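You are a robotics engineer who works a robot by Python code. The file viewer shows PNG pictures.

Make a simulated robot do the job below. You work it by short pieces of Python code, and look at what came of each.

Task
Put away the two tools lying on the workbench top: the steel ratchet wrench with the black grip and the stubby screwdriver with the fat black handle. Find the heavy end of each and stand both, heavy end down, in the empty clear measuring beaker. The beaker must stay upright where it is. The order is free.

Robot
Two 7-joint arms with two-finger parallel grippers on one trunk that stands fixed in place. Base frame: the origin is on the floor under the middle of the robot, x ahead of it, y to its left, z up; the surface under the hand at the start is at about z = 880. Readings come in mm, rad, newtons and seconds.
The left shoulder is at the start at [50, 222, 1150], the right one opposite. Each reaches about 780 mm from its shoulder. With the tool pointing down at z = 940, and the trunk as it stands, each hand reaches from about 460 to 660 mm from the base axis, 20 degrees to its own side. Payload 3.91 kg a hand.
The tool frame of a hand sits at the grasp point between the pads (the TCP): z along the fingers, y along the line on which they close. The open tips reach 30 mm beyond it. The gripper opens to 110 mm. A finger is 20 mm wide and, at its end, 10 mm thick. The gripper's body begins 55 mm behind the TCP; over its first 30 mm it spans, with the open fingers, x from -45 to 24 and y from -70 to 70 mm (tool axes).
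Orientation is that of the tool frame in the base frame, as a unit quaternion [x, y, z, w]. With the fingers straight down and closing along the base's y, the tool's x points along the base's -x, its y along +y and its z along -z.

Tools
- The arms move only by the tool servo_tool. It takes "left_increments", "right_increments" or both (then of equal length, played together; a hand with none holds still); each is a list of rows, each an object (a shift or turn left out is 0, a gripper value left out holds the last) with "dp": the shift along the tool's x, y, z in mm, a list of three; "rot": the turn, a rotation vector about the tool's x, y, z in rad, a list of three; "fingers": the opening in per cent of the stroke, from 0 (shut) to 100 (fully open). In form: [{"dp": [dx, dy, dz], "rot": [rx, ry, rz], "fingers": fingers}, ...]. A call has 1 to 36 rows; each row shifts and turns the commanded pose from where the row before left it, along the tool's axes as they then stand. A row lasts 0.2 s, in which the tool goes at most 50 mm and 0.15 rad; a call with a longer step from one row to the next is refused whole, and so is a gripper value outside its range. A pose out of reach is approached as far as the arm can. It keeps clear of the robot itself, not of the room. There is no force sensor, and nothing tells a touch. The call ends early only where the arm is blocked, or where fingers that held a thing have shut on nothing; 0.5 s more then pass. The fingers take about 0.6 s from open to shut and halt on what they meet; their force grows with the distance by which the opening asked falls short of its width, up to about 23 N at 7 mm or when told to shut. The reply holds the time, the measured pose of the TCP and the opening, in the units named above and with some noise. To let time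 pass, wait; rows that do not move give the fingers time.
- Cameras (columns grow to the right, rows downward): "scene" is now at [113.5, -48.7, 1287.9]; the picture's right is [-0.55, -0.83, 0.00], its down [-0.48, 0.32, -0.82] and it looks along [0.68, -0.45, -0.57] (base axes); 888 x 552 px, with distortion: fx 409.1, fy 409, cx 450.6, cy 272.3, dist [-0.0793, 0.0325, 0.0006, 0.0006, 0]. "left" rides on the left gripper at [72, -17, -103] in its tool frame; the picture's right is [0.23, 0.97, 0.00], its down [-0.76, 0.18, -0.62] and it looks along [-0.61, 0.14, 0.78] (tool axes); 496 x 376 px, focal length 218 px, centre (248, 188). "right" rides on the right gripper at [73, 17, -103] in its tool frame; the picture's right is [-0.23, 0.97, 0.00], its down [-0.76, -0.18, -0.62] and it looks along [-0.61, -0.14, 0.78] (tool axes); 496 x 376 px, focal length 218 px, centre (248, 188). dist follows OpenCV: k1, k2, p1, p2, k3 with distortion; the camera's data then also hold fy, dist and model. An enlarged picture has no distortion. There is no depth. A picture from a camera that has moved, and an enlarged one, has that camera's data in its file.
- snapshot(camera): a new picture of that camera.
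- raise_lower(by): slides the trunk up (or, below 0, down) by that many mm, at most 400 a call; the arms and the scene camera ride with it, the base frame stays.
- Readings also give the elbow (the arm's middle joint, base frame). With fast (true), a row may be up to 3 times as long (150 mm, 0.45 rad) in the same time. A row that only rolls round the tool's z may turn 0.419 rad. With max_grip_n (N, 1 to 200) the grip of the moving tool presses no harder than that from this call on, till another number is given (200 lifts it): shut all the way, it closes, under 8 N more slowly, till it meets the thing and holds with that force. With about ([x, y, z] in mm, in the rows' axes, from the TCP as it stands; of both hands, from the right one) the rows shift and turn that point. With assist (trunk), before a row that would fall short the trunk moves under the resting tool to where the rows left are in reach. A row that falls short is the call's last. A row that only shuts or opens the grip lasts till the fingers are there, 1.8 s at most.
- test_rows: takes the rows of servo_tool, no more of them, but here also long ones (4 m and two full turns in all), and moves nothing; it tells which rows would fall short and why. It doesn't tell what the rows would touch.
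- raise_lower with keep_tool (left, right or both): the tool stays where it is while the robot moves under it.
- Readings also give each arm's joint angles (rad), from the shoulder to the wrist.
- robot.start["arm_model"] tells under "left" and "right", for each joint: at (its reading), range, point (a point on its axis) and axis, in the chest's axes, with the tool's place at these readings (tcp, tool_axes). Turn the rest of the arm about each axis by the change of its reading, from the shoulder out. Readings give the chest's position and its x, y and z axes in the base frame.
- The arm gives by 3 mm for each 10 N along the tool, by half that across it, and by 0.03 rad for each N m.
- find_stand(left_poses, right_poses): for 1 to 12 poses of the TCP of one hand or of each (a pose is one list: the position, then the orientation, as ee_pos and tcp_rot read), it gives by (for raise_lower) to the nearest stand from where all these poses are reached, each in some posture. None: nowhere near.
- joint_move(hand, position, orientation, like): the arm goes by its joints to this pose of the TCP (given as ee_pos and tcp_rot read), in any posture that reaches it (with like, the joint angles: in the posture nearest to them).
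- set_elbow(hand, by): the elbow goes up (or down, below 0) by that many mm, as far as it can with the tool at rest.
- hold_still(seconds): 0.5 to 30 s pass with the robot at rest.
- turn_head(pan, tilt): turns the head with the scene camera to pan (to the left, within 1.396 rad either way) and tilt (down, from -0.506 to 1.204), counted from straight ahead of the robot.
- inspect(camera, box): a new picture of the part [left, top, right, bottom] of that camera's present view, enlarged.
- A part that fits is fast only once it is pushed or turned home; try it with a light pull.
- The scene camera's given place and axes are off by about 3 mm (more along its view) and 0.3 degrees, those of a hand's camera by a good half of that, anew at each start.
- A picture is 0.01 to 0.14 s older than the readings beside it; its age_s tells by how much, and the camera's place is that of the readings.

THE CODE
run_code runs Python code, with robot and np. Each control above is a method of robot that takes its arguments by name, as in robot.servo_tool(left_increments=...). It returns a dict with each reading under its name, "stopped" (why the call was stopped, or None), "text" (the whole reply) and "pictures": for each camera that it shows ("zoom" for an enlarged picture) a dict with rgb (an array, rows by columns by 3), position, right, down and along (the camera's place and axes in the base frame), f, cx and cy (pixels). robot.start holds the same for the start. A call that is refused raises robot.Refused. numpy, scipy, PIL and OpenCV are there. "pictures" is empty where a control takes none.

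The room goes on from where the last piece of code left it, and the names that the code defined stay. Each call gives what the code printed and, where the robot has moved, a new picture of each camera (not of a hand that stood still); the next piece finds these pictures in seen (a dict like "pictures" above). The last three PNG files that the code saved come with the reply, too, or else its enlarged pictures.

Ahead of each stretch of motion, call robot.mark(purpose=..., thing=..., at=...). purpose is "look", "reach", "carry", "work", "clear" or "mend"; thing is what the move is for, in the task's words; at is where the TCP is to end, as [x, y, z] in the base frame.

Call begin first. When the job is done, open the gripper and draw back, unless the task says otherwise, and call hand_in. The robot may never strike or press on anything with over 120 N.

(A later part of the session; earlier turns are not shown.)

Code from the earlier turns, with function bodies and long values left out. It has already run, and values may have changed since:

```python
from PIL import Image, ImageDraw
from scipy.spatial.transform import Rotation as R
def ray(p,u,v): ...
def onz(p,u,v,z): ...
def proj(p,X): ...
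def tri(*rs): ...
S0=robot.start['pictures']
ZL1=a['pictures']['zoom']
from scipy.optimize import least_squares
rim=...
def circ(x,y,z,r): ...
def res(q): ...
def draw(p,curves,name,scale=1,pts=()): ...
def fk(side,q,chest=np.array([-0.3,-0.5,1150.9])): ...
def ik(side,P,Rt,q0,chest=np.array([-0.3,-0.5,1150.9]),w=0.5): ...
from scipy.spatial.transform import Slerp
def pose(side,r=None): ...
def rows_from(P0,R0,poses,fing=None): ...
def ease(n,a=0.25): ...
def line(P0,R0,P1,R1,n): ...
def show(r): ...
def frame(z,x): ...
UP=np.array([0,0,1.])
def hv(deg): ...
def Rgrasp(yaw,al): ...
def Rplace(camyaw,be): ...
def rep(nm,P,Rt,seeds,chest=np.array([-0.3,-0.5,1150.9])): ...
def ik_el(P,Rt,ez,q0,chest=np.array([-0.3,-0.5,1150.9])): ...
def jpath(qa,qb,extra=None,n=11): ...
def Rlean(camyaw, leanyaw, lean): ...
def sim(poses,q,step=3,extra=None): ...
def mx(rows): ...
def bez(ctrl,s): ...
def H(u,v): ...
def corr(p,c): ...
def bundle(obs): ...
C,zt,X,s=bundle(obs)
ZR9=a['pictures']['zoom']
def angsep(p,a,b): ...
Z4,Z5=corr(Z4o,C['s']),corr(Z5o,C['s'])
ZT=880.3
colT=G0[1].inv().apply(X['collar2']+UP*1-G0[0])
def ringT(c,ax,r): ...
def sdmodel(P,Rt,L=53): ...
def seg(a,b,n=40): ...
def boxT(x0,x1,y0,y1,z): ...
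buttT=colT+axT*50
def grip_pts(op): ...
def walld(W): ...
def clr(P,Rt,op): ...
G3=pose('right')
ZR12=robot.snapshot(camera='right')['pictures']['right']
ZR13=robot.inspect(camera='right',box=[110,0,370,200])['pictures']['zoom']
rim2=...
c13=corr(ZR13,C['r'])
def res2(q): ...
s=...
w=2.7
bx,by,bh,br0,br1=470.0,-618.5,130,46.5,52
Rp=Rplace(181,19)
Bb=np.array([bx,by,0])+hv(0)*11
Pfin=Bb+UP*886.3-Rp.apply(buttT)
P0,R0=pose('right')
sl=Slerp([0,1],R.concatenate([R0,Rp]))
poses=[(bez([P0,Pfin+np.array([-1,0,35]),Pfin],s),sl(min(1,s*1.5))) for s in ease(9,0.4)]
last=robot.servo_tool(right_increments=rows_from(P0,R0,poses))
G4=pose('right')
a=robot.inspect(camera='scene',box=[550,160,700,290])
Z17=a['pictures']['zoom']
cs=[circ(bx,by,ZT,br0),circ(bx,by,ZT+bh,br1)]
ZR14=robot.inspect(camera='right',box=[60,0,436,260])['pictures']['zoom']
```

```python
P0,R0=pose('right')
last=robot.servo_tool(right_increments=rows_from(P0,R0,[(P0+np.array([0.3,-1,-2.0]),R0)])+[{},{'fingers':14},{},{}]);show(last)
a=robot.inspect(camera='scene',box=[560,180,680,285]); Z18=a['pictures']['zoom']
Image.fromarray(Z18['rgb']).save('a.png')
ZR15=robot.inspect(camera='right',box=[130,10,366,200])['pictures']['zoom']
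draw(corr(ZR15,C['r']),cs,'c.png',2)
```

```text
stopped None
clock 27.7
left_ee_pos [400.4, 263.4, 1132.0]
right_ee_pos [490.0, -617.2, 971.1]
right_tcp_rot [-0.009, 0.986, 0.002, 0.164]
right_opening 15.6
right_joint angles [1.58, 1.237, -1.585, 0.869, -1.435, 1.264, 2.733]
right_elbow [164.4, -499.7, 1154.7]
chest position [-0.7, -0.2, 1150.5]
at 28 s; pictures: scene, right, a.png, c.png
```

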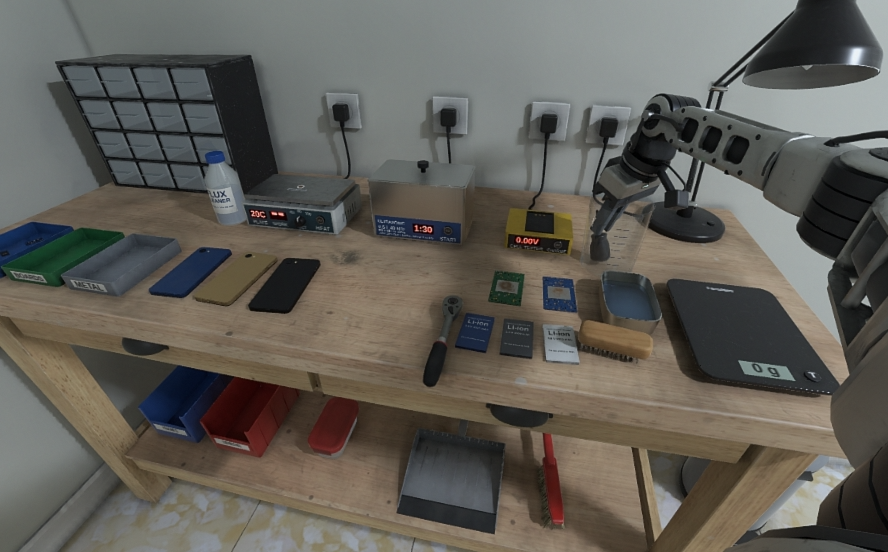

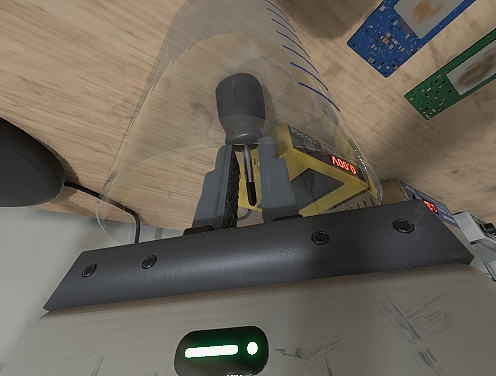

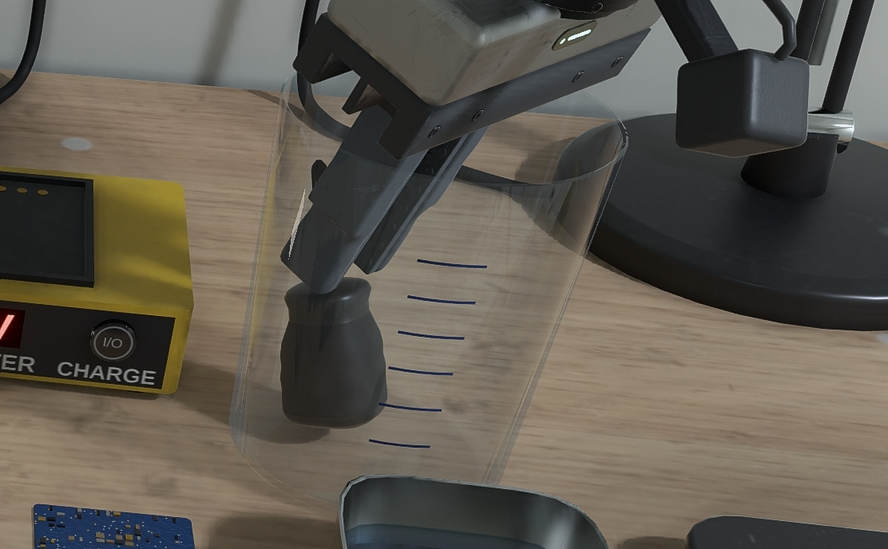

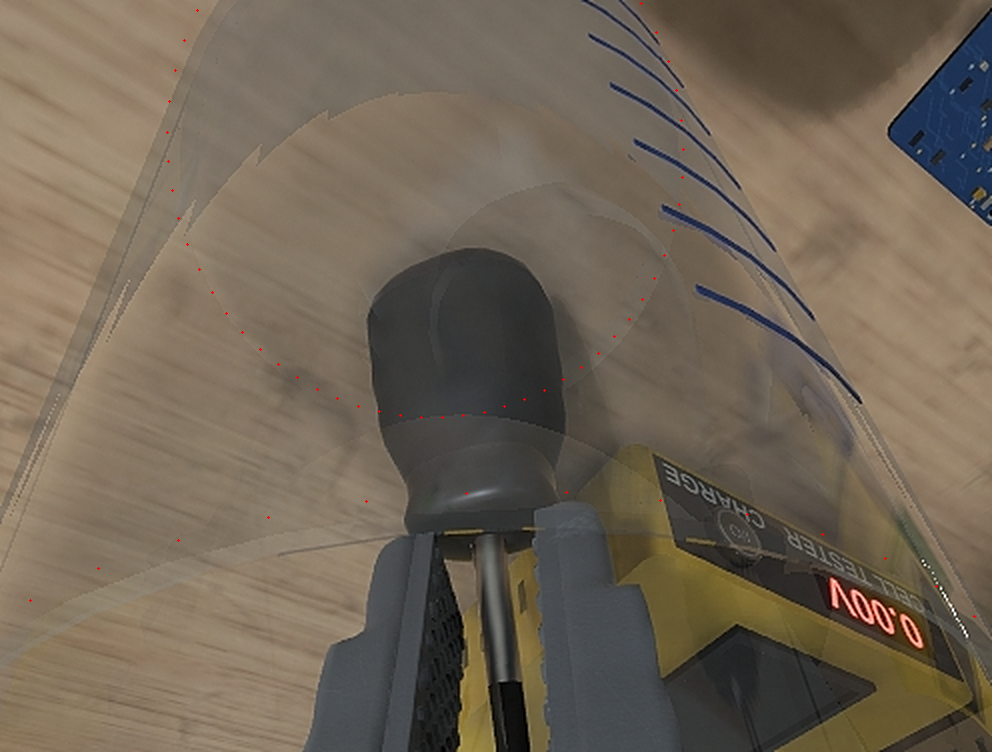

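```python
P0,R0=pose('right')
Pout=P0+np.array([-12,4,105])
robot.mark(purpose='clear',thing='stubby screwdriver',at=[float(x) for x in Pout])
zs=[2,6,13,24,40,60,80,96,105]
poses=[(P0+np.array([-12*(z/105)**1.5,4*(z/105)**3,z]),R0) for z in zs]
last=robot.servo_tool(right_increments=rows_from(P0,R0,poses));show(last)
a=robot.inspect(camera='scene',box=[560,180,680,285]); Z19=a['pictures']['zoom']
Image.fromarray(Z19['rgb']).save('a.png')
a=robot.inspect(camera='scene',box=[390,285,500,395]); Z20=a['pictures']['zoom']
draw(corr(Z20,C['s']),[],'b.png',1,pts=[X[k] for k in ('button','sa','sb','end','ring','b1','b2')])
ZR16=robot.inspect(camera='right',box=[130,0,366,180])['pictures']['zoom']
draw(corr(ZR16,C['r']),cs,'c.png',2)
```

```text
stopped None
clock 29.8
left_ee_pos [400.4, 263.3, 1131.9]
right_ee_pos [477.3, -613.4, 1074.9]
right_tcp_rot [-0.009, 0.986, 0.001, 0.165]
right_opening 15.6
right_joint angles [1.815, 1.234, -1.515, 0.883, -1.569, 1.534, 2.77]
right_elbow [161.4, -498.5, 1177.3]
chest position [-0.7, -0.2, 1150.5]
at 30 s; pictures: scene, right, a.png, b.png, c.png
```

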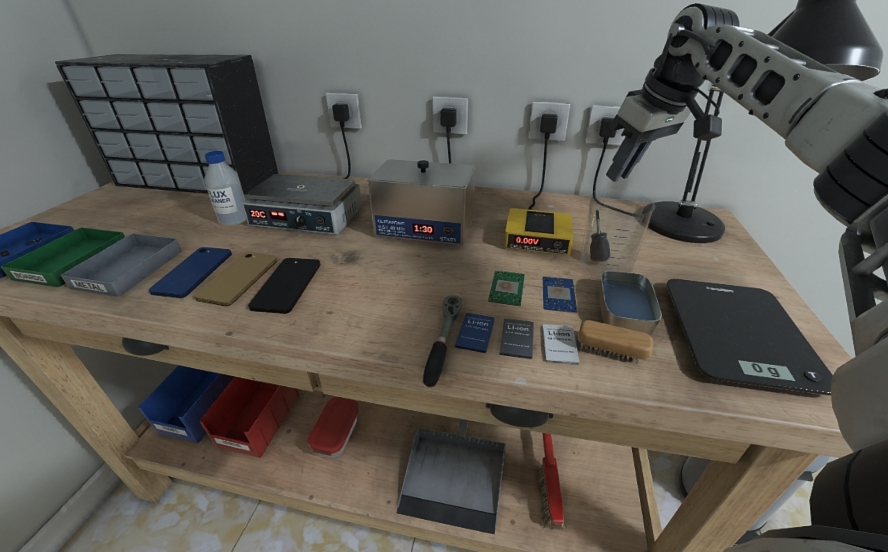

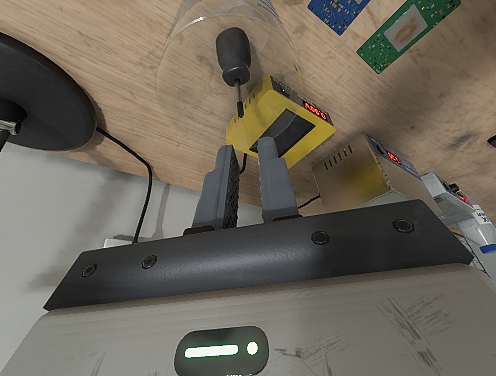

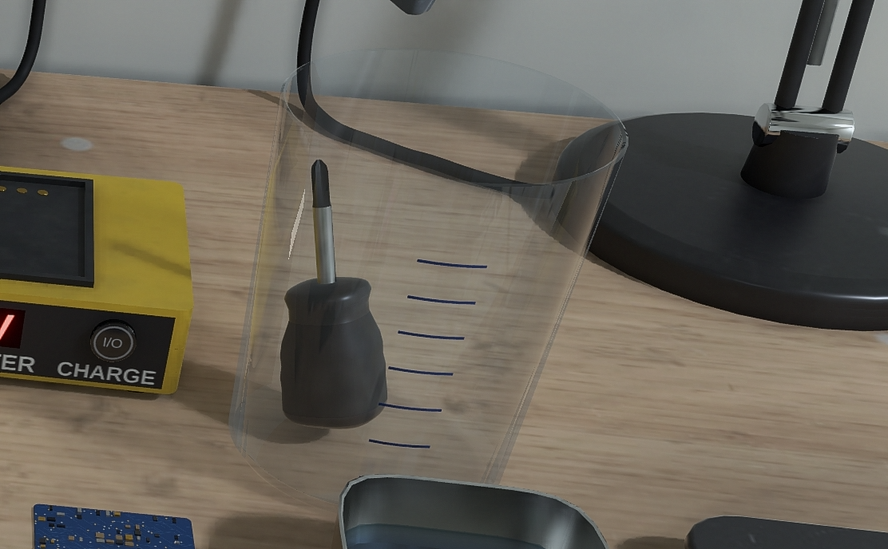

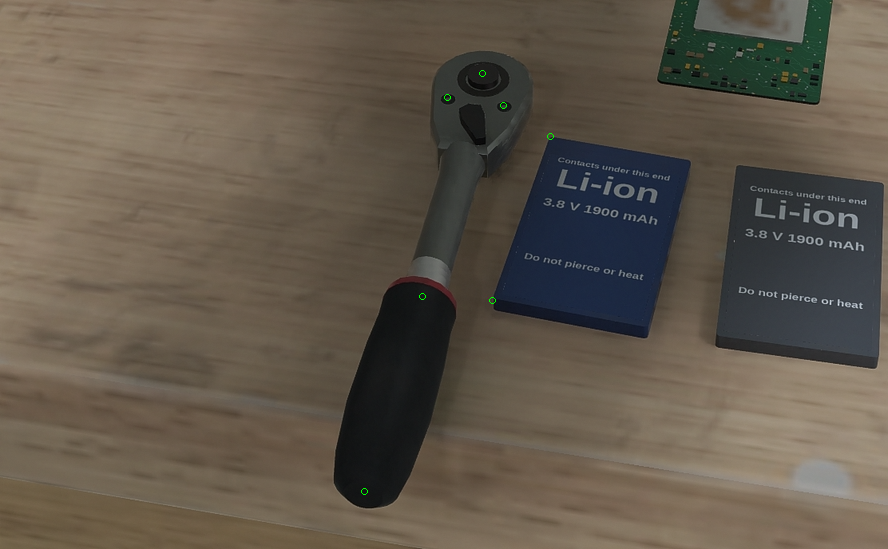

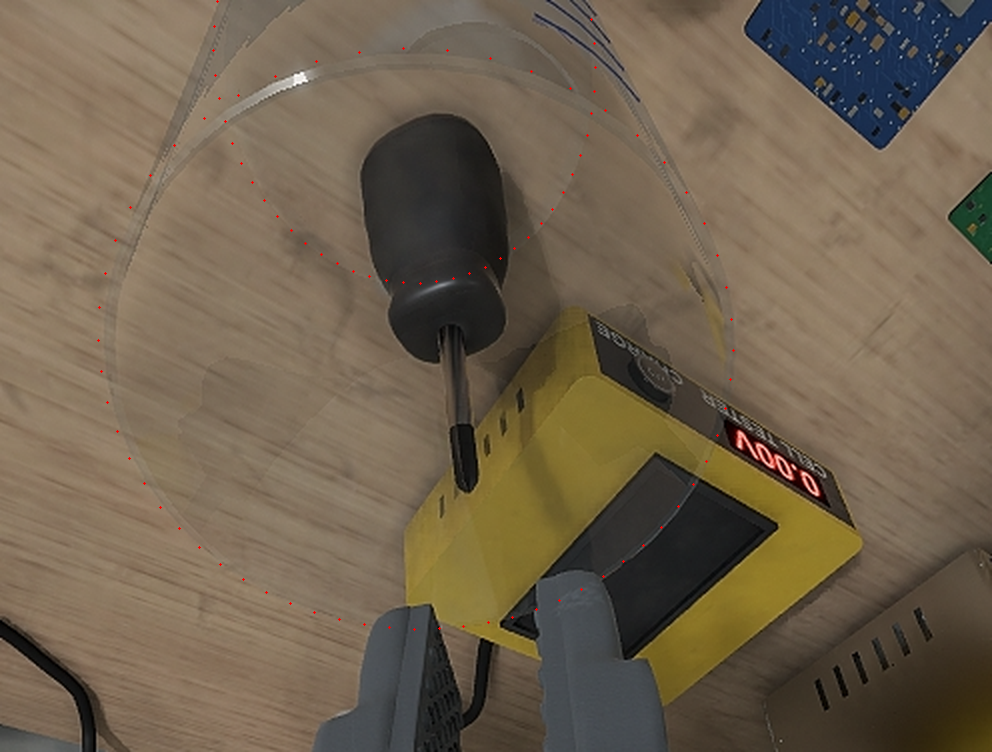

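```python
c19,c16=corr(Z19,C['s']),corr(ZR16,C['r'])
t_,e=tri(ray(c19,319,160),ray(c16,*H(467,491)));print(t_,e,np.hypot(t_[0]-bx,t_[1]-by))
c_,e=tri(ray(c19,327,284),ray(c16,*H(452,333)));print(c_,e)
ax=(t_-c_)/np.linalg.norm(t_-c_);print(np.degrees(np.arccos(ax[2])),'butt',c_-ax*50)
c20=corr(Z20,C['s']);c9=corr(ZR9,C['r']);cl1=corr(ZL1,C['l'])
# ratchet outline
def mid(p,a,b,z):
    A,B=onz(p,*a,z),onz(p,*b,z);return (A+B)/2,round(np.linalg.norm(A-B),1)
print('head',mid(c20,(431,95),(531,105),898))
print('neck',mid(c20,(414,261),(450,277),892))
print('ring',mid(c20,(387,289),(456,312),891))
print('belly',mid(c20,(361,358),(443,385),891))
print('tail',mid(c20,(334,465),(404,487),889))
print('neck/ring tri',tri(ray(c20,432,268),ray(c9,*H(708,368)),ray(cl1,266,193)))
print('neck/head tri',tri(ray(c20,461,160),ray(c9,*H(470,180)),ray(cl1,198,255)))
print('ring tri',tri(ray(c20,422,298),ray(c9,*H(790,418)),ray(cl1,283,179)))
print('head top',onz(c20,484,52,902))
print('bench edge',onz(c20,0,478,880.5),onz(c20,440,549,880.5))
```

```text
[ 512.459 -619.755  975.7  ] [1.3, 1.3] 42.47765923870584
[ 498.024 -618.147  934.93 ] [1.9, 1.9]
19.60887376859297 butt [ 481.347 -616.29   887.83 ]
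head (array([ 511.983, -313.716,  898.   ]), np.float64(30.8))
neck (array([ 463.999, -265.076,  892.   ]), np.float64(12.0))
ring (array([ 456.165, -256.549,  891.   ]), np.float64(21.1))
belly (array([ 436.955, -238.191,  891.   ]), np.float64(24.0))
tail (array([ 413.275, -213.584,  889.   ]), np.float64(19.2))
neck/ring tri (array([ 462.663, -263.742,  893.542]), [0.6, 0.7, 0.4])
neck/head tri (array([ 494.328, -294.78 ,  896.431]), [0.5, 0.8, 1.2])
ring tri (array([ 454.402, -255.095,  894.267]), [0.5, 0.7, 0.9])
head top [ 526.891 -324.902  902.   ]
bench edge [ 471.632 -138.101  880.5  ] [ 390.198 -219.855  880.5  ]
at 30 s; pictures: none, as the robot has not moved
```

```python
bx,by,bh=471.0,-618.3,130.5
tail=np.array([408.3,-208.7,889.5]);h=hv(-45.1);axW=h*np.cos(np.radians(3))+UP*np.sin(np.radians(3))
AL=30;Rg=Rgrasp(-45.1,AL)
corner=tail+h*43;corner[2]=882.3
Pg=corner-Rg.apply([-10,0,30]);print(Pg)
Ppre=Pg-h*30+UP*50
P0,R0=pose('right');qn=np.array(last['right_joint angles'])
sl=Slerp([0,1],R.concatenate([R0,Rg]))
ctrl=[P0,P0+np.array([-5,110,45]),Ppre+np.array([30,-90,70]),Ppre]
ss=ease(21,0.2)
poses=[(bez(ctrl,s),sl(min(1,s))) for s in ss]
fing=[14+26*min(1,max(0,(s-0.15)*2)) for s in ss]
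rows=rows_from(P0,R0,poses,fing);print(mx(rows))
print([clr(P,Rt,20) for P,Rt in poses][:8])
sim(poses+line(Ppre,Rg,Pg,Rg,4),qn,3)
print(robot.test_rows(right_increments=rows_from(P0,R0,poses+line(Ppre,Rg,Pg,Rg,4)))['text'])
rtail=Rg.inv().apply(tail-Pg);rax=Rg.inv().apply(axW);rhead=rtail+rax*166;print(rtail,rax,rhead)
for cy,be,sy in [(180,29,0.06),(178,28,0.08),(180,30,0.1)]:
    Rp=R.from_rotvec([-sy,0,0])*Rplace(cy,be)
    Pf=np.array([444,-620,885.5])-Rp.apply(rhead)
    q,e=ik_el(Pf,Rp,1160,qn);pts=fk('right',q)[2]
    print(Pf,clr(Pf,Rp,24),clr(Pf,Rp,31),q,np.round(pts[5]),np.round(pts[3]))
```

```text
[ 423.843 -224.297  905.96 ]
(np.float64(28.226575471744788), np.float64(0.14236889047570758))
[[np.float64(39.2), np.float64(108.8)], [np.float64(37.8), np.float64(111.7)], [np.float64(37.7), np.float64(116.0)], [np.float64(41.7), np.float64(121.8)], [np.float64(47.7), np.float64(128.3)], [np.float64(55.4), np.float64(135.6)], [np.float64(67.8), np.float64(144.5)], [np.float64(85.2), np.float64(155.8)]]
0 e0.0 [ 1.82  1.24 -1.52  0.92 -1.59  1.54  2.77] tcp [ 477. -609. 1077.] wr [ 417. -607. 1257.] el [ 161. -497. 1180.] 
3 e0.0 [ 1.86  1.27 -1.55  1.2  -1.7   1.61  2.75] tcp [ 473. -564. 1086.] wr [ 424. -541. 1268.] el [ 152. -501. 1181.] 
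6 e0.0 [ 1.87  1.27 -1.6   1.57 -1.84  1.69  2.71] tcp [ 464. -491. 1082.] wr [ 422. -435. 1258.] el [ 152. -501. 1182.] 
9 e0.0 [ 1.85  1.2  -1.67  1.88 -1.97  1.78  2.7 ] tcp [ 452. -413. 1063.] wr [ 404. -326. 1225.] el [ 172. -492. 1184.] 
12 e0.0 [ 1.81  1.03 -1.77  2.1  -2.1   1.88  2.68] tcp [ 437. -336. 1033.] wr [ 374. -225. 1174.] el [ 216. -467. 1187.] 
15 e0.0 [ 1.75  0.78 -1.91  2.22 -2.22  1.98  2.65] tcp [ 420. -265.  997.] wr [ 334. -144. 1115.] el [ 272. -417. 1185.] 
18 e0.0 [ 1.78  0.51 -2.12  2.24 -2.26  1.98  2.63] tcp [ 406. -214.  964.] wr [ 296.  -95. 1064.] el [ 314. -352. 1195.] 
21 e0.0 [ 1.76  0.44 -2.19  2.22 -2.31  1.95  2.61] tcp [ 407. -207.  946.] wr [ 291.  -91. 1041.] el [ 322. -336. 1190.] 
24 e0.0 [ 1.69  0.46 -2.28  2.13 -2.42  1.86  2.61] tcp [ 424. -224.  906.] wr [ 308. -108. 1001.] el [ 322. -341. 1171.] 
every row is in reach
[-25.265   0.    -10.839] [0.545 0.    0.839] [ 65.145   0.    128.38 ]
[ 438.738 -611.373 1029.108] [np.float64(6.0), np.float64(61.1)] [np.float64(6.0), np.float64(61.1)] [ 2.683  1.552 -2.556  1.344 -1.525  1.192  2.9  ] [ 347. -601. 1195.] [  72. -520. 1159.]
[ 441.251 -608.402 1028.969] [np.float64(5.4), np.float64(60.5)] [np.float64(5.4), np.float64(60.5)] [ 2.467  1.542 -2.344  1.367 -1.573  1.199  2.972] [ 352. -592. 1196.] [  75. -520. 1160.]
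[ 436.228 -605.649 1028.535] [np.float64(5.1), np.float64(61.9)] [np.float64(4.3), np.float64(61.9)] [ 0.778  1.604 -0.669  1.42  -1.564  1.15   2.943] [ 341. -589. 1192.] [  63. -521. 1160.]
at 30 s; pictures: scene
```

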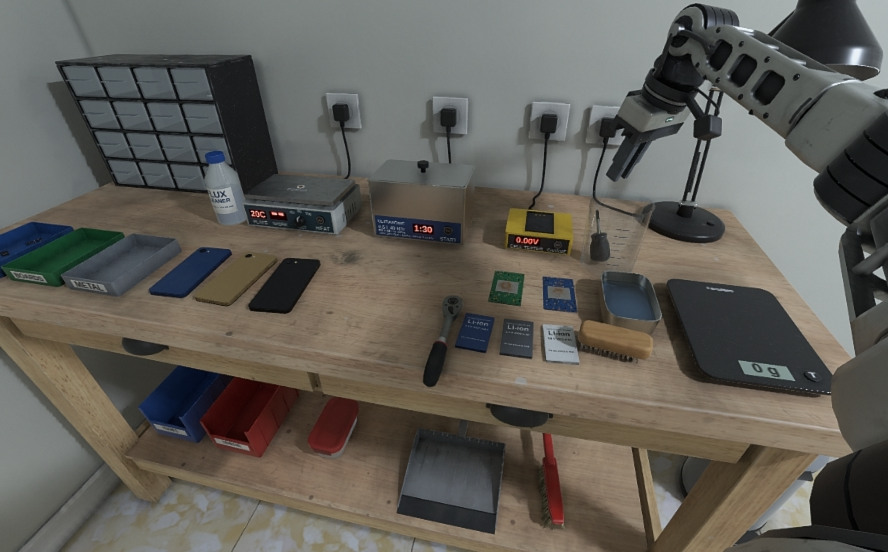

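```python
robot.mark(purpose='reach',thing='ratchet wrench',at=[float(x) for x in Pg])
last=robot.servo_tool(right_increments=rows);show(last)
ZR17=robot.inspect(camera='right',box=[140,20,360,200])['pictures']['zoom']
draw(corr(ZR17,C['r']),[seg(tail,tail+axW*166)],'c.png',2,pts=[X[k] for k in ('button','sa','sb','b1','b2')])
```

```text
stopped None
clock 34.3
left_ee_pos [400.4, 263.3, 1131.9]
right_ee_pos [400.8, -202.9, 958.2]
right_tcp_rot [0.802, -0.328, 0.461, 0.189]
right_opening 43.1
right_joint angles [1.759, 0.457, -2.15, 2.257, -2.292, 1.995, 2.595]
right_elbow [319.5, -338.3, 1192.2]
chest position [-0.7, -0.3, 1150.4]
at 34 s; pictures: scene, right, c.png
```

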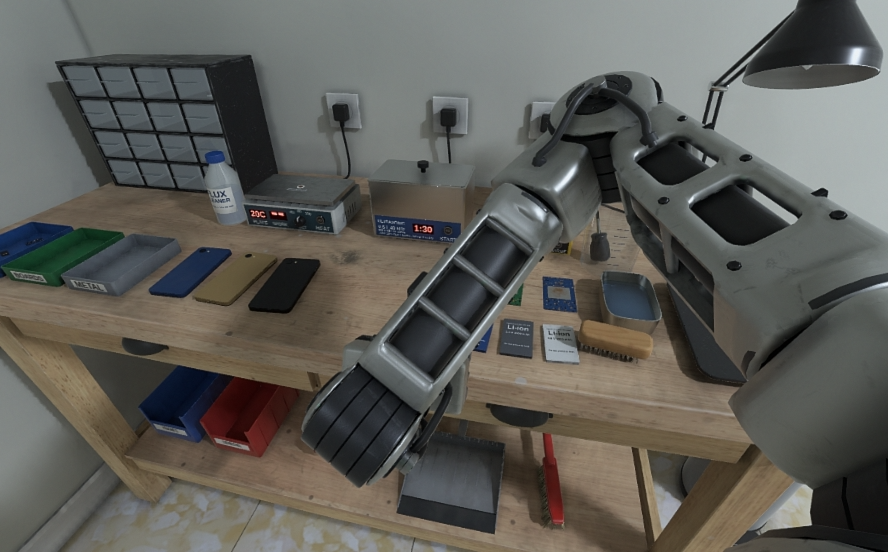

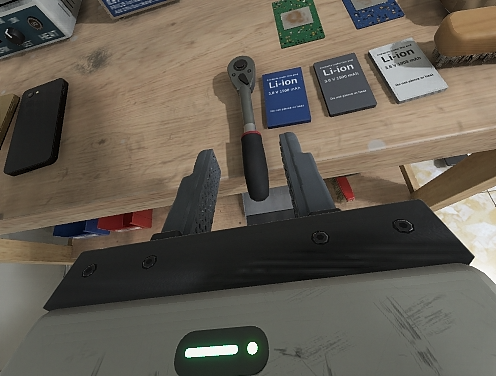

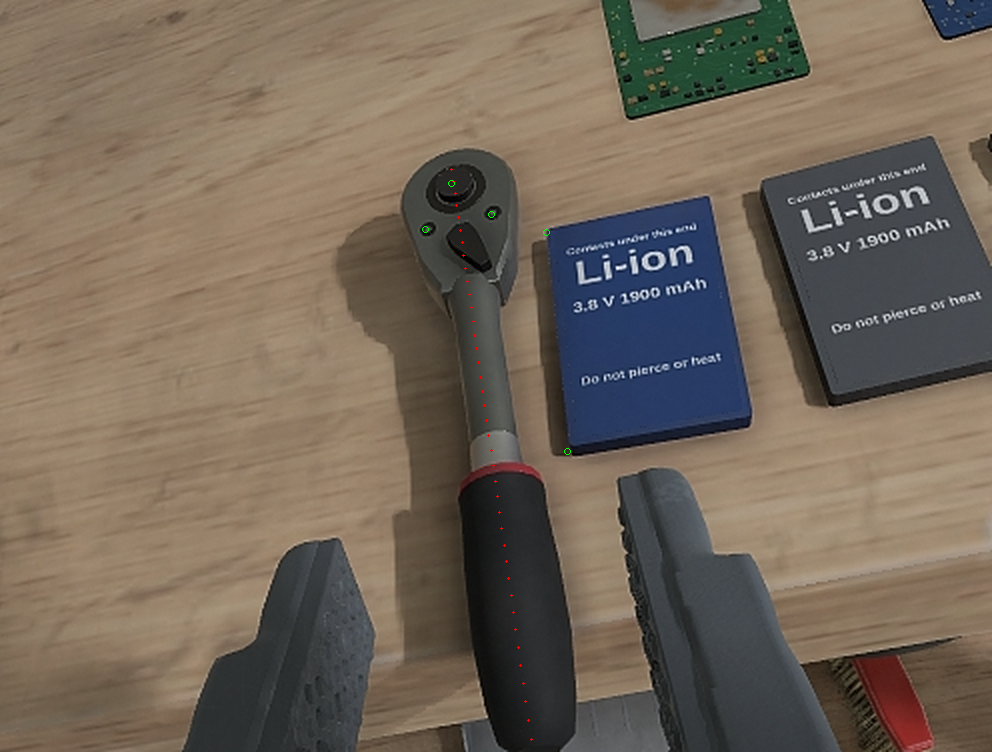

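```python
P0,R0=pose('right');P0=(P0+Ppre)/2
sl=Slerp([0,1],R.concatenate([R0,Rg]))
poses=[(bez([P0,Pg-h*8+UP*16,Pg],s),sl(min(1,s))) for s in ease(7,0.35)]
last=robot.servo_tool(right_increments=rows_from(P0,R0,poses));show(last);print(Pg)
P0,R0=pose('right');print((R0*Rg.inv()).as_rotvec(),P0+R0.apply([-10,0,30]))
ZR18=robot.inspect(camera='right',box=[110,0,390,230])['pictures']['zoom']
draw(corr(ZR18,C['r']),[seg(tail,tail+axW*166)],'c.png',2,pts=[X[k] for k in ('button','sa','sb','b1','b2')])
```

```text
stopped None
clock 36.2
left_ee_pos [400.5, 263.3, 1131.9]
right_ee_pos [423.9, -225.8, 905.8]
right_tcp_rot [0.798, -0.334, 0.463, 0.194]
right_opening 43.1
right_joint angles [1.681, 0.464, -2.274, 2.126, -2.428, 1.873, 2.606]
right_elbow [322.9, -342.6, 1167.9]
chest position [-0.6, 0.5, 1150.1]
[ 423.843 -224.297  905.96 ]
[-0.003 -0.003 -0.006] [ 438.69  -240.828  882.233]
at 36 s; pictures: scene, right, c.png
```

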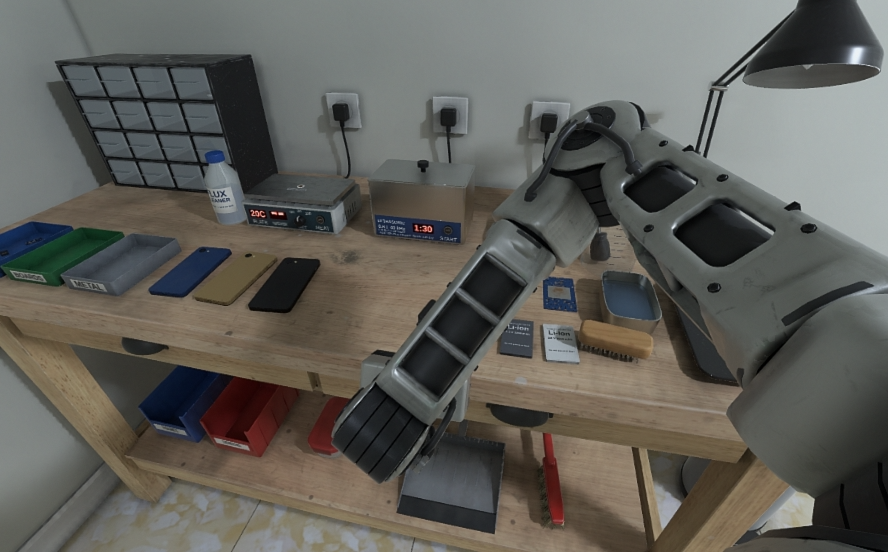

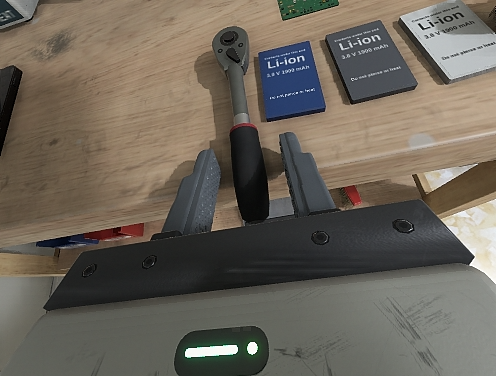

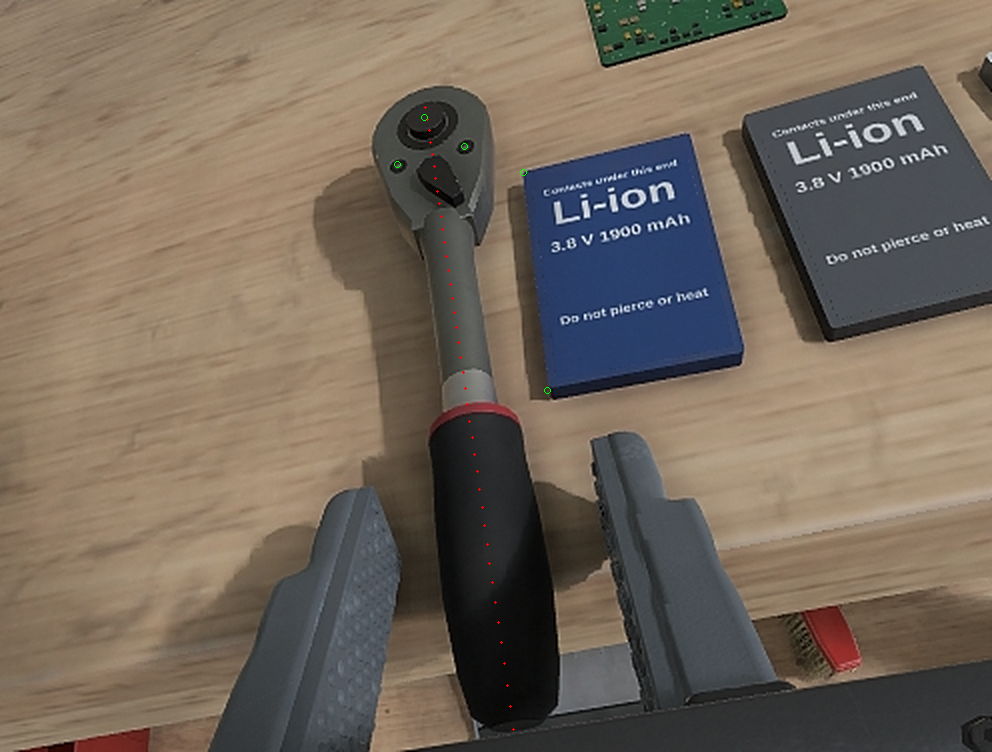

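```python
last=robot.servo_tool(right_increments=[{'dp':[0,-0.8,0],'fingers':30},{'fingers':0},{}]);show(last)
G5=pose('right')
ZR19=robot.inspect(camera='right',box=[110,0,390,230])['pictures']['zoom']
if last['right_opening']>15:
    P0,R0=G5
    robot.mark(purpose='carry',thing='ratchet wrench',at=[440,-610,1029])
    poses=[(P0+UP*z+h*z*z/150,R0) for z in (3,9,18,29,39,45)]
    last=robot.servo_tool(right_increments=rows_from(P0,R0,poses));show(last)
G6=pose('right')
ZR20=robot.inspect(camera='right',box=[110,0,390,230])['pictures']['zoom']
Image.fromarray(np.hstack([ZR19['rgb'],ZR20['rgb']])).resize((1488,564),Image.LANCZOS).save('a.png')
```

```text
stopped None
clock 37.3
left_ee_pos [400.5, 263.3, 1131.8]
right_ee_pos [424.3, -225.3, 905.9]
right_tcp_rot [0.797, -0.334, 0.464, 0.195]
right_opening 20.1
right_joint angles [1.681, 0.463, -2.274, 2.126, -2.429, 1.873, 2.606]
right_elbow [322.5, -340.9, 1167.3]
chest position [-0.6, 0.5, 1150.1]
stopped None
clock 38.8
left_ee_pos [400.5, 263.2, 1131.9]
right_ee_pos [433.2, -234.8, 952.2]
right_tcp_rot [0.798, -0.334, 0.462, 0.194]
right_opening 20.1
right_joint angles [1.801, 0.546, -2.225, 2.187, -2.372, 1.868, 2.499]
right_elbow [310.4, -363.9, 1194.6]
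chest position [-0.5, 0.4, 1150.1]
at 39 s; pictures: scene, right, a.png
```

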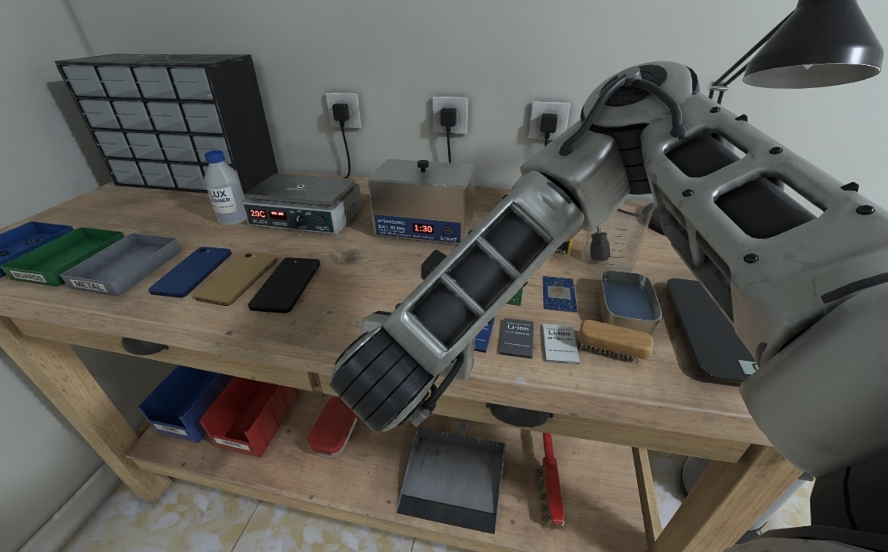

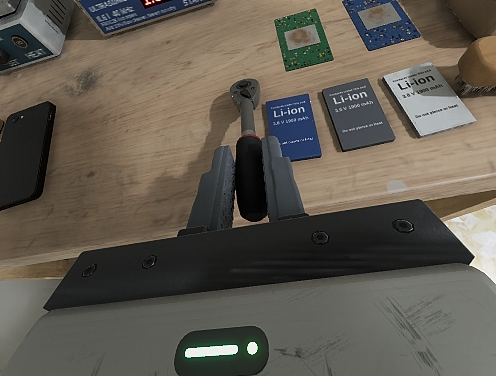

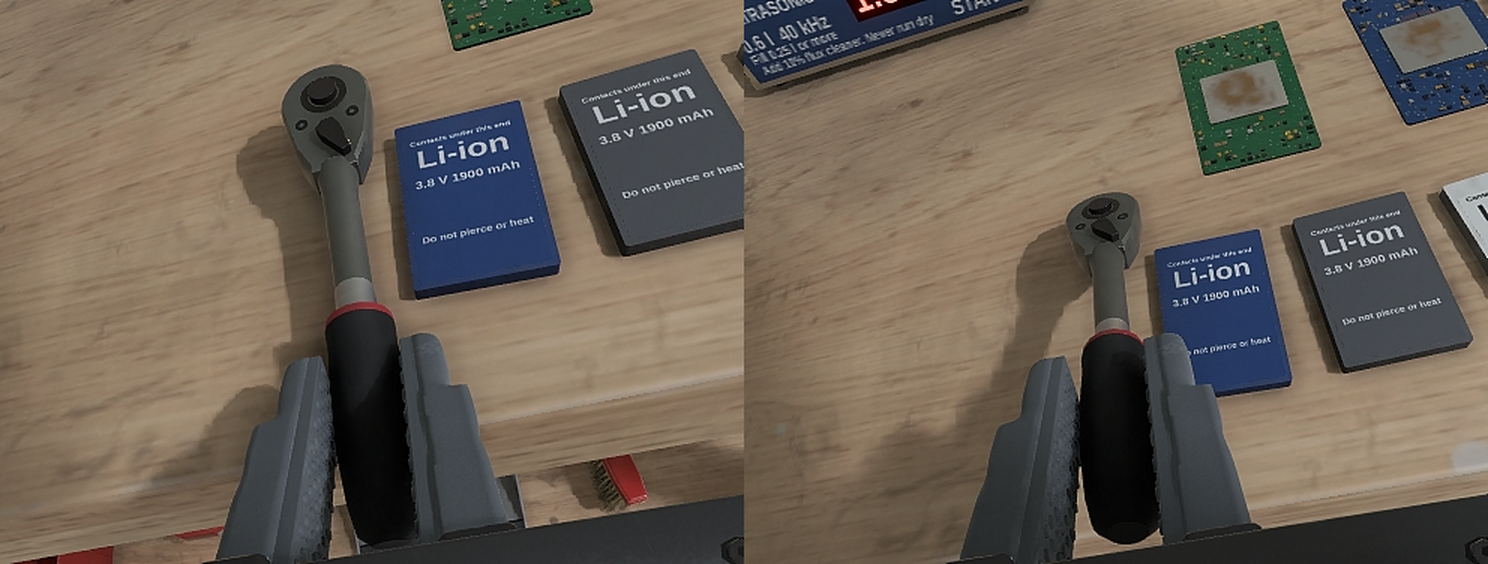

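```python
def T15(u,v,off=0): return ((u-off)/1.5-0.17,v/1.5-0.17)
def toolcam(p,G):
    q=corr(p,C['r']);Ri=G[1].inv();q=dict(q)
    q['position']=Ri.apply(q['position']-G[0])
    for k in ('right','down','along'): q[k]=Ri.apply(q[k])
    return q
t19,t20=toolcam(ZR19,G5),toolcam(ZR20,G6)
F=G5[1].inv().apply(np.array([X['button'],X['sa'],X['sb'],tail+axW*67.5+UP*10])-G5[0])
u19=np.array([T15(321,89),T15(301,124),T15(351,111),T15(357,303)])
u20=np.array([T15(1098,207,744),T15(1084,226,744),T15(1123,217,744),T15(1112,329,744)])
print(proj(t19,F)-u19)
# snap features onto their rays
F=np.array([o+d*((f-o)@d) for f,(o,d) in zip(F,[ray(t19,*u) for u in u19])])
rtail=G5[1].inv().apply(tail-G5[0]);rax=G5[1].inv().apply(axW);rtail[1]=0;rax[1]=0
pv=rtail+rax*36
def mv(q,P): return R.from_rotvec([0,q[0],0]).apply(P-pv)+pv+np.array([q[1],0,q[2]])
s=least_squares(lambda q:np.r_[(proj(t20,mv(q,F))-u20).ravel(),q[1:]/5],[-0.4,0,0]);print(np.degrees(s.x[0]),s.x,s.fun,pv)
qs=s.x
print('tail,head in tool',mv(qs,rtail),mv(qs,rtail+rax*166),'button world',G6[0]+G6[1].apply(mv(qs,F[0])))
```

```text
[[ 0.079 -0.816]
 [-0.085 -0.461]
 [ 0.485 -0.799]
 [-6.23  -5.105]]
-18.878213458684165 [ -0.329 -11.056  19.598] [-1.259 -0.124 -3.363  1.181 -3.468  1.249 -0.233 -0.543 -2.211  3.92 ] [-6.263  0.    18.378]
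tail,head in tool [-25.837   0.      2.999] [ 13.439   0.    164.282] button world [ 531.488 -332.902  891.535]
at 39 s; pictures: none, as the robot has not moved
```

```python
def mv(q,P): return R.from_rotvec([q[3],q[0],0]).apply(P-pv)+pv+np.array([q[1],0,q[2]])
s=least_squares(lambda q:np.r_[(proj(t20,mv(q,F))-u20).ravel(),q[1:3]/3,q[3]/0.03,((G6[0]+G6[1].apply(mv(q,F[0])))[2]-904.5)/1.0],[-0.4,0,0,0]);print(np.degrees(s.x[0]),s.x,s.fun)
qs=s.x
print('tail,head in tool',mv(qs,rtail),mv(qs,rtail+rax*166),'button world',G6[0]+G6[1].apply(mv(qs,F[0])))
ZR21=robot.inspect(camera='right',box=[160,65,340,230])['pictures']['zoom']
def rmodel(q): return [mv(q,ringT(rtail+rax*l,rax,r)) for l,r in ((3,8.5),(36,12),(67,10.5))]
draw(toolcam(ZR21,G6),rmodel(qs),'a.png',2,pts=[mv(qs,F)])
draw(t19,rmodel([0,0,0,0]),'b.png',2,pts=[F])
```

```text
-21.47050069840978 [-0.375 -1.906  0.757 -0.032] [ 1.899 -1.166 -1.702  0.55   0.22   0.209 -2.549  0.509 -0.635  0.252
 -1.073 -0.798]
tail,head in tool [-15.098  -1.07  -16.174] [ 16.853   3.862 146.643] button world [ 519.853 -325.934  903.702]
at 39 s; pictures: a.png, b.png
```

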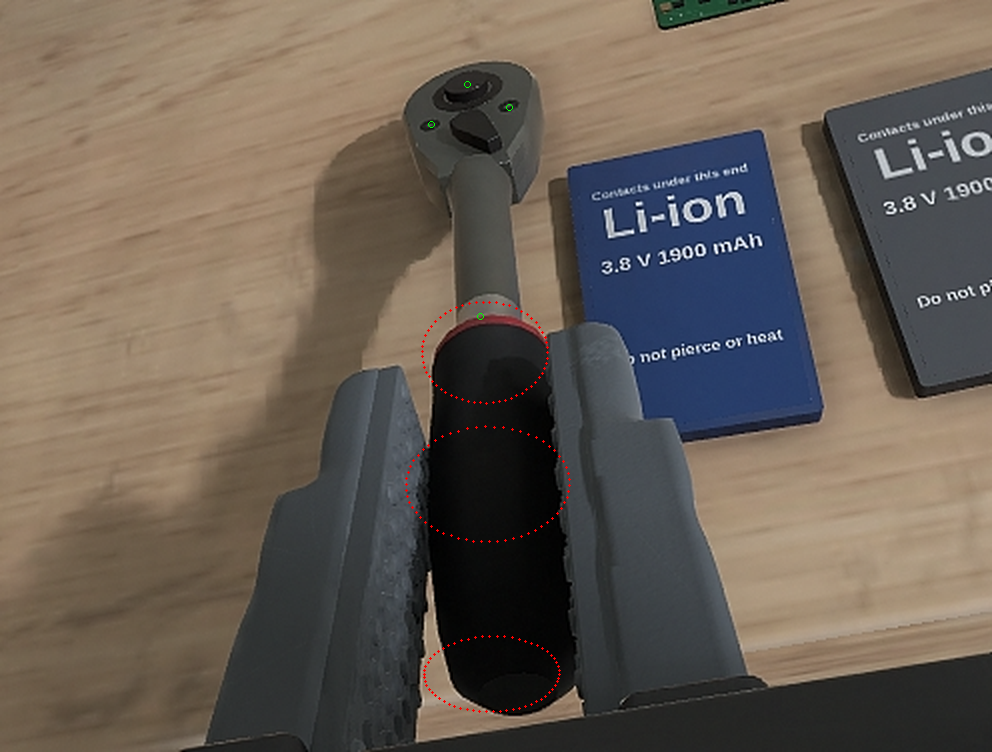

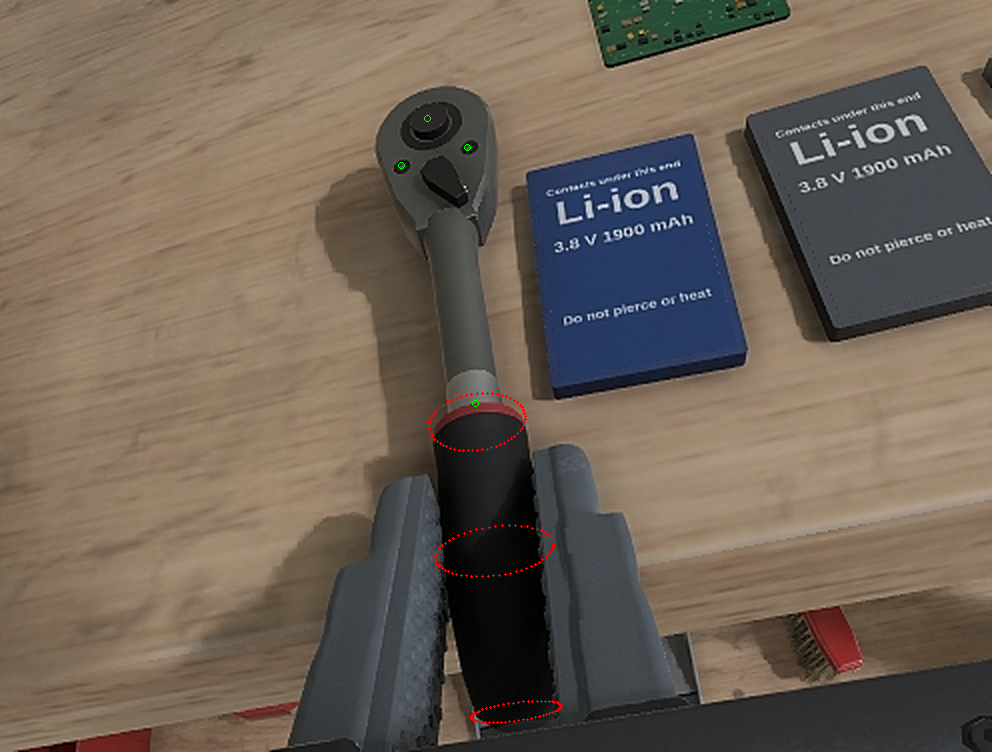

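```python
rt2,rh2=mv(qs,rtail),mv(qs,rtail+rax*166);ra2=(rh2-rt2)/166;rn2=np.cross([0,1,0],ra2)
lowT=np.array([rt2+ra2*155-rn2*17,rt2+ra2*166-rn2*6,rt2+ra2*166+rn2*5])
P0,R0=pose('right');qn=np.array(last['right_joint angles'])
print(P0+R0.apply(lowT))
z0=(P0+R0.apply(lowT))[:,2].min();H0=P0+R0.apply(rt2+ra2*158)
poses=[]
for s in ease(15,0.25):
    k=max(0,(s-0.3)/0.7)
    Rt=Rgrasp(-45.4-30*k**2,30+71*s)
    P=H0-Rt.apply(rt2+ra2*158)
    P[2]+=z0+(881-z0)*min(1,3*s)+35*k**2.2-(P+Rt.apply(lowT))[:,2].min()
    poses.append((P,Rt))
rows=rows_from(P0,R0,poses);print(mx(rows))
sim(poses,qn,2,rh2)
t=robot.test_rows(right_increments=rows);print(t['text'])
if t['text'].startswith('every row') and mx(rows)[1]<0.15:
    robot.mark(purpose='carry',thing='ratchet wrench',at=[440,-612,1032])
    last=robot.servo_tool(right_increments=rows);show(last)
    G7=pose('right')
    ZR22=robot.inspect(camera='right',box=[160,65,340,230])['pictures']['zoom']
    draw(toolcam(ZR22,G7),rmodel(qs),'a.png',2,pts=[mv(qs,F)])
    sc=robot.snapshot(camera='scene')['pictures']['scene']
    u,v=proj(sc,G7[0]+G7[1].apply(rt2+ra2*75))[0]
    Z21=robot.inspect(camera='scene',box=[int(u-70),int(v-70),int(u+70),int(v+70)])['pictures']['zoom']
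    draw(corr(Z21,C['s']),[G7[0]+G7[1].apply(c) for c in rmodel(qs)+[seg(rt2,rh2)]],'b.png',2)
```

```text
[[ 514.605 -322.655  881.299]
 [ 524.158 -332.818  888.18 ]
 [ 526.643 -335.327  898.592]]
(np.float64(16.616809497898974), np.float64(0.1370613188293398))
0 e0.0 [ 1.82  0.57 -2.21  2.19 -2.35  1.84  2.47] tcp [ 434. -236.  956.] wr [ 321. -121. 1055.] el [ 304. -368. 1202.] [ 525. -334.  893.]
2 e0.0 [ 1.88  0.67 -2.14  2.18 -2.24  1.73  2.34] tcp [ 441. -243.  971.] wr [ 337. -138. 1091.] el [ 285. -393. 1215.] [ 525. -334.  891.]
4 e0.0 [ 1.95  0.8  -2.06  2.11 -2.05  1.6   2.11] tcp [ 453. -255.  990.] wr [ 369. -170. 1138.] el [ 258. -422. 1223.] [ 525. -333.  887.]
6 e0.0 [ 1.97  0.86 -1.98  1.95 -1.82  1.53  1.88] tcp [ 470. -270. 1009.] wr [ 411. -206. 1177.] el [ 243. -436. 1224.] [ 524. -332.  886.]
8 e0.0 [ 1.96  0.87 -1.91  1.71 -1.6   1.54  1.71] tcp [ 491. -285. 1027.] wr [ 459. -245. 1210.] el [ 244. -436. 1223.] [ 522. -332.  890.]
10 e0.0 [ 1.93  0.84 -1.85  1.43 -1.4   1.6   1.61] tcp [ 511. -305. 1044.] wr [ 505. -294. 1233.] el [ 251. -431. 1220.] [ 521. -331.  899.]
12 e0.0 [ 1.9   0.83 -1.81  1.19 -1.25  1.66  1.58] tcp [ 524. -328. 1058.] wr [ 531. -348. 1246.] el [ 255. -427. 1216.] [ 520. -329.  910.]
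14 e0.0 [ 1.89  0.83 -1.79  1.11 -1.2   1.68  1.6 ] tcp [ 527. -339. 1063.] wr [ 536. -374. 1250.] el [ 255. -429. 1213.] [ 520. -329.  916.]
every row is in reach
stopped None
clock 42.3
left_ee_pos [400.7, 263.3, 1131.8]
right_ee_pos [525.5, -336.1, 1061.8]
right_tcp_rot [0.788, -0.608, -0.074, -0.057]
right_opening 20.1
right_joint angles [1.895, 0.836, -1.799, 1.124, -1.196, 1.672, 1.609]
right_elbow [252.8, -431.0, 1215.8]
chest position [-0.4, 0.5, 1150.6]
at 42 s; pictures: scene, right, a.png, b.png
```

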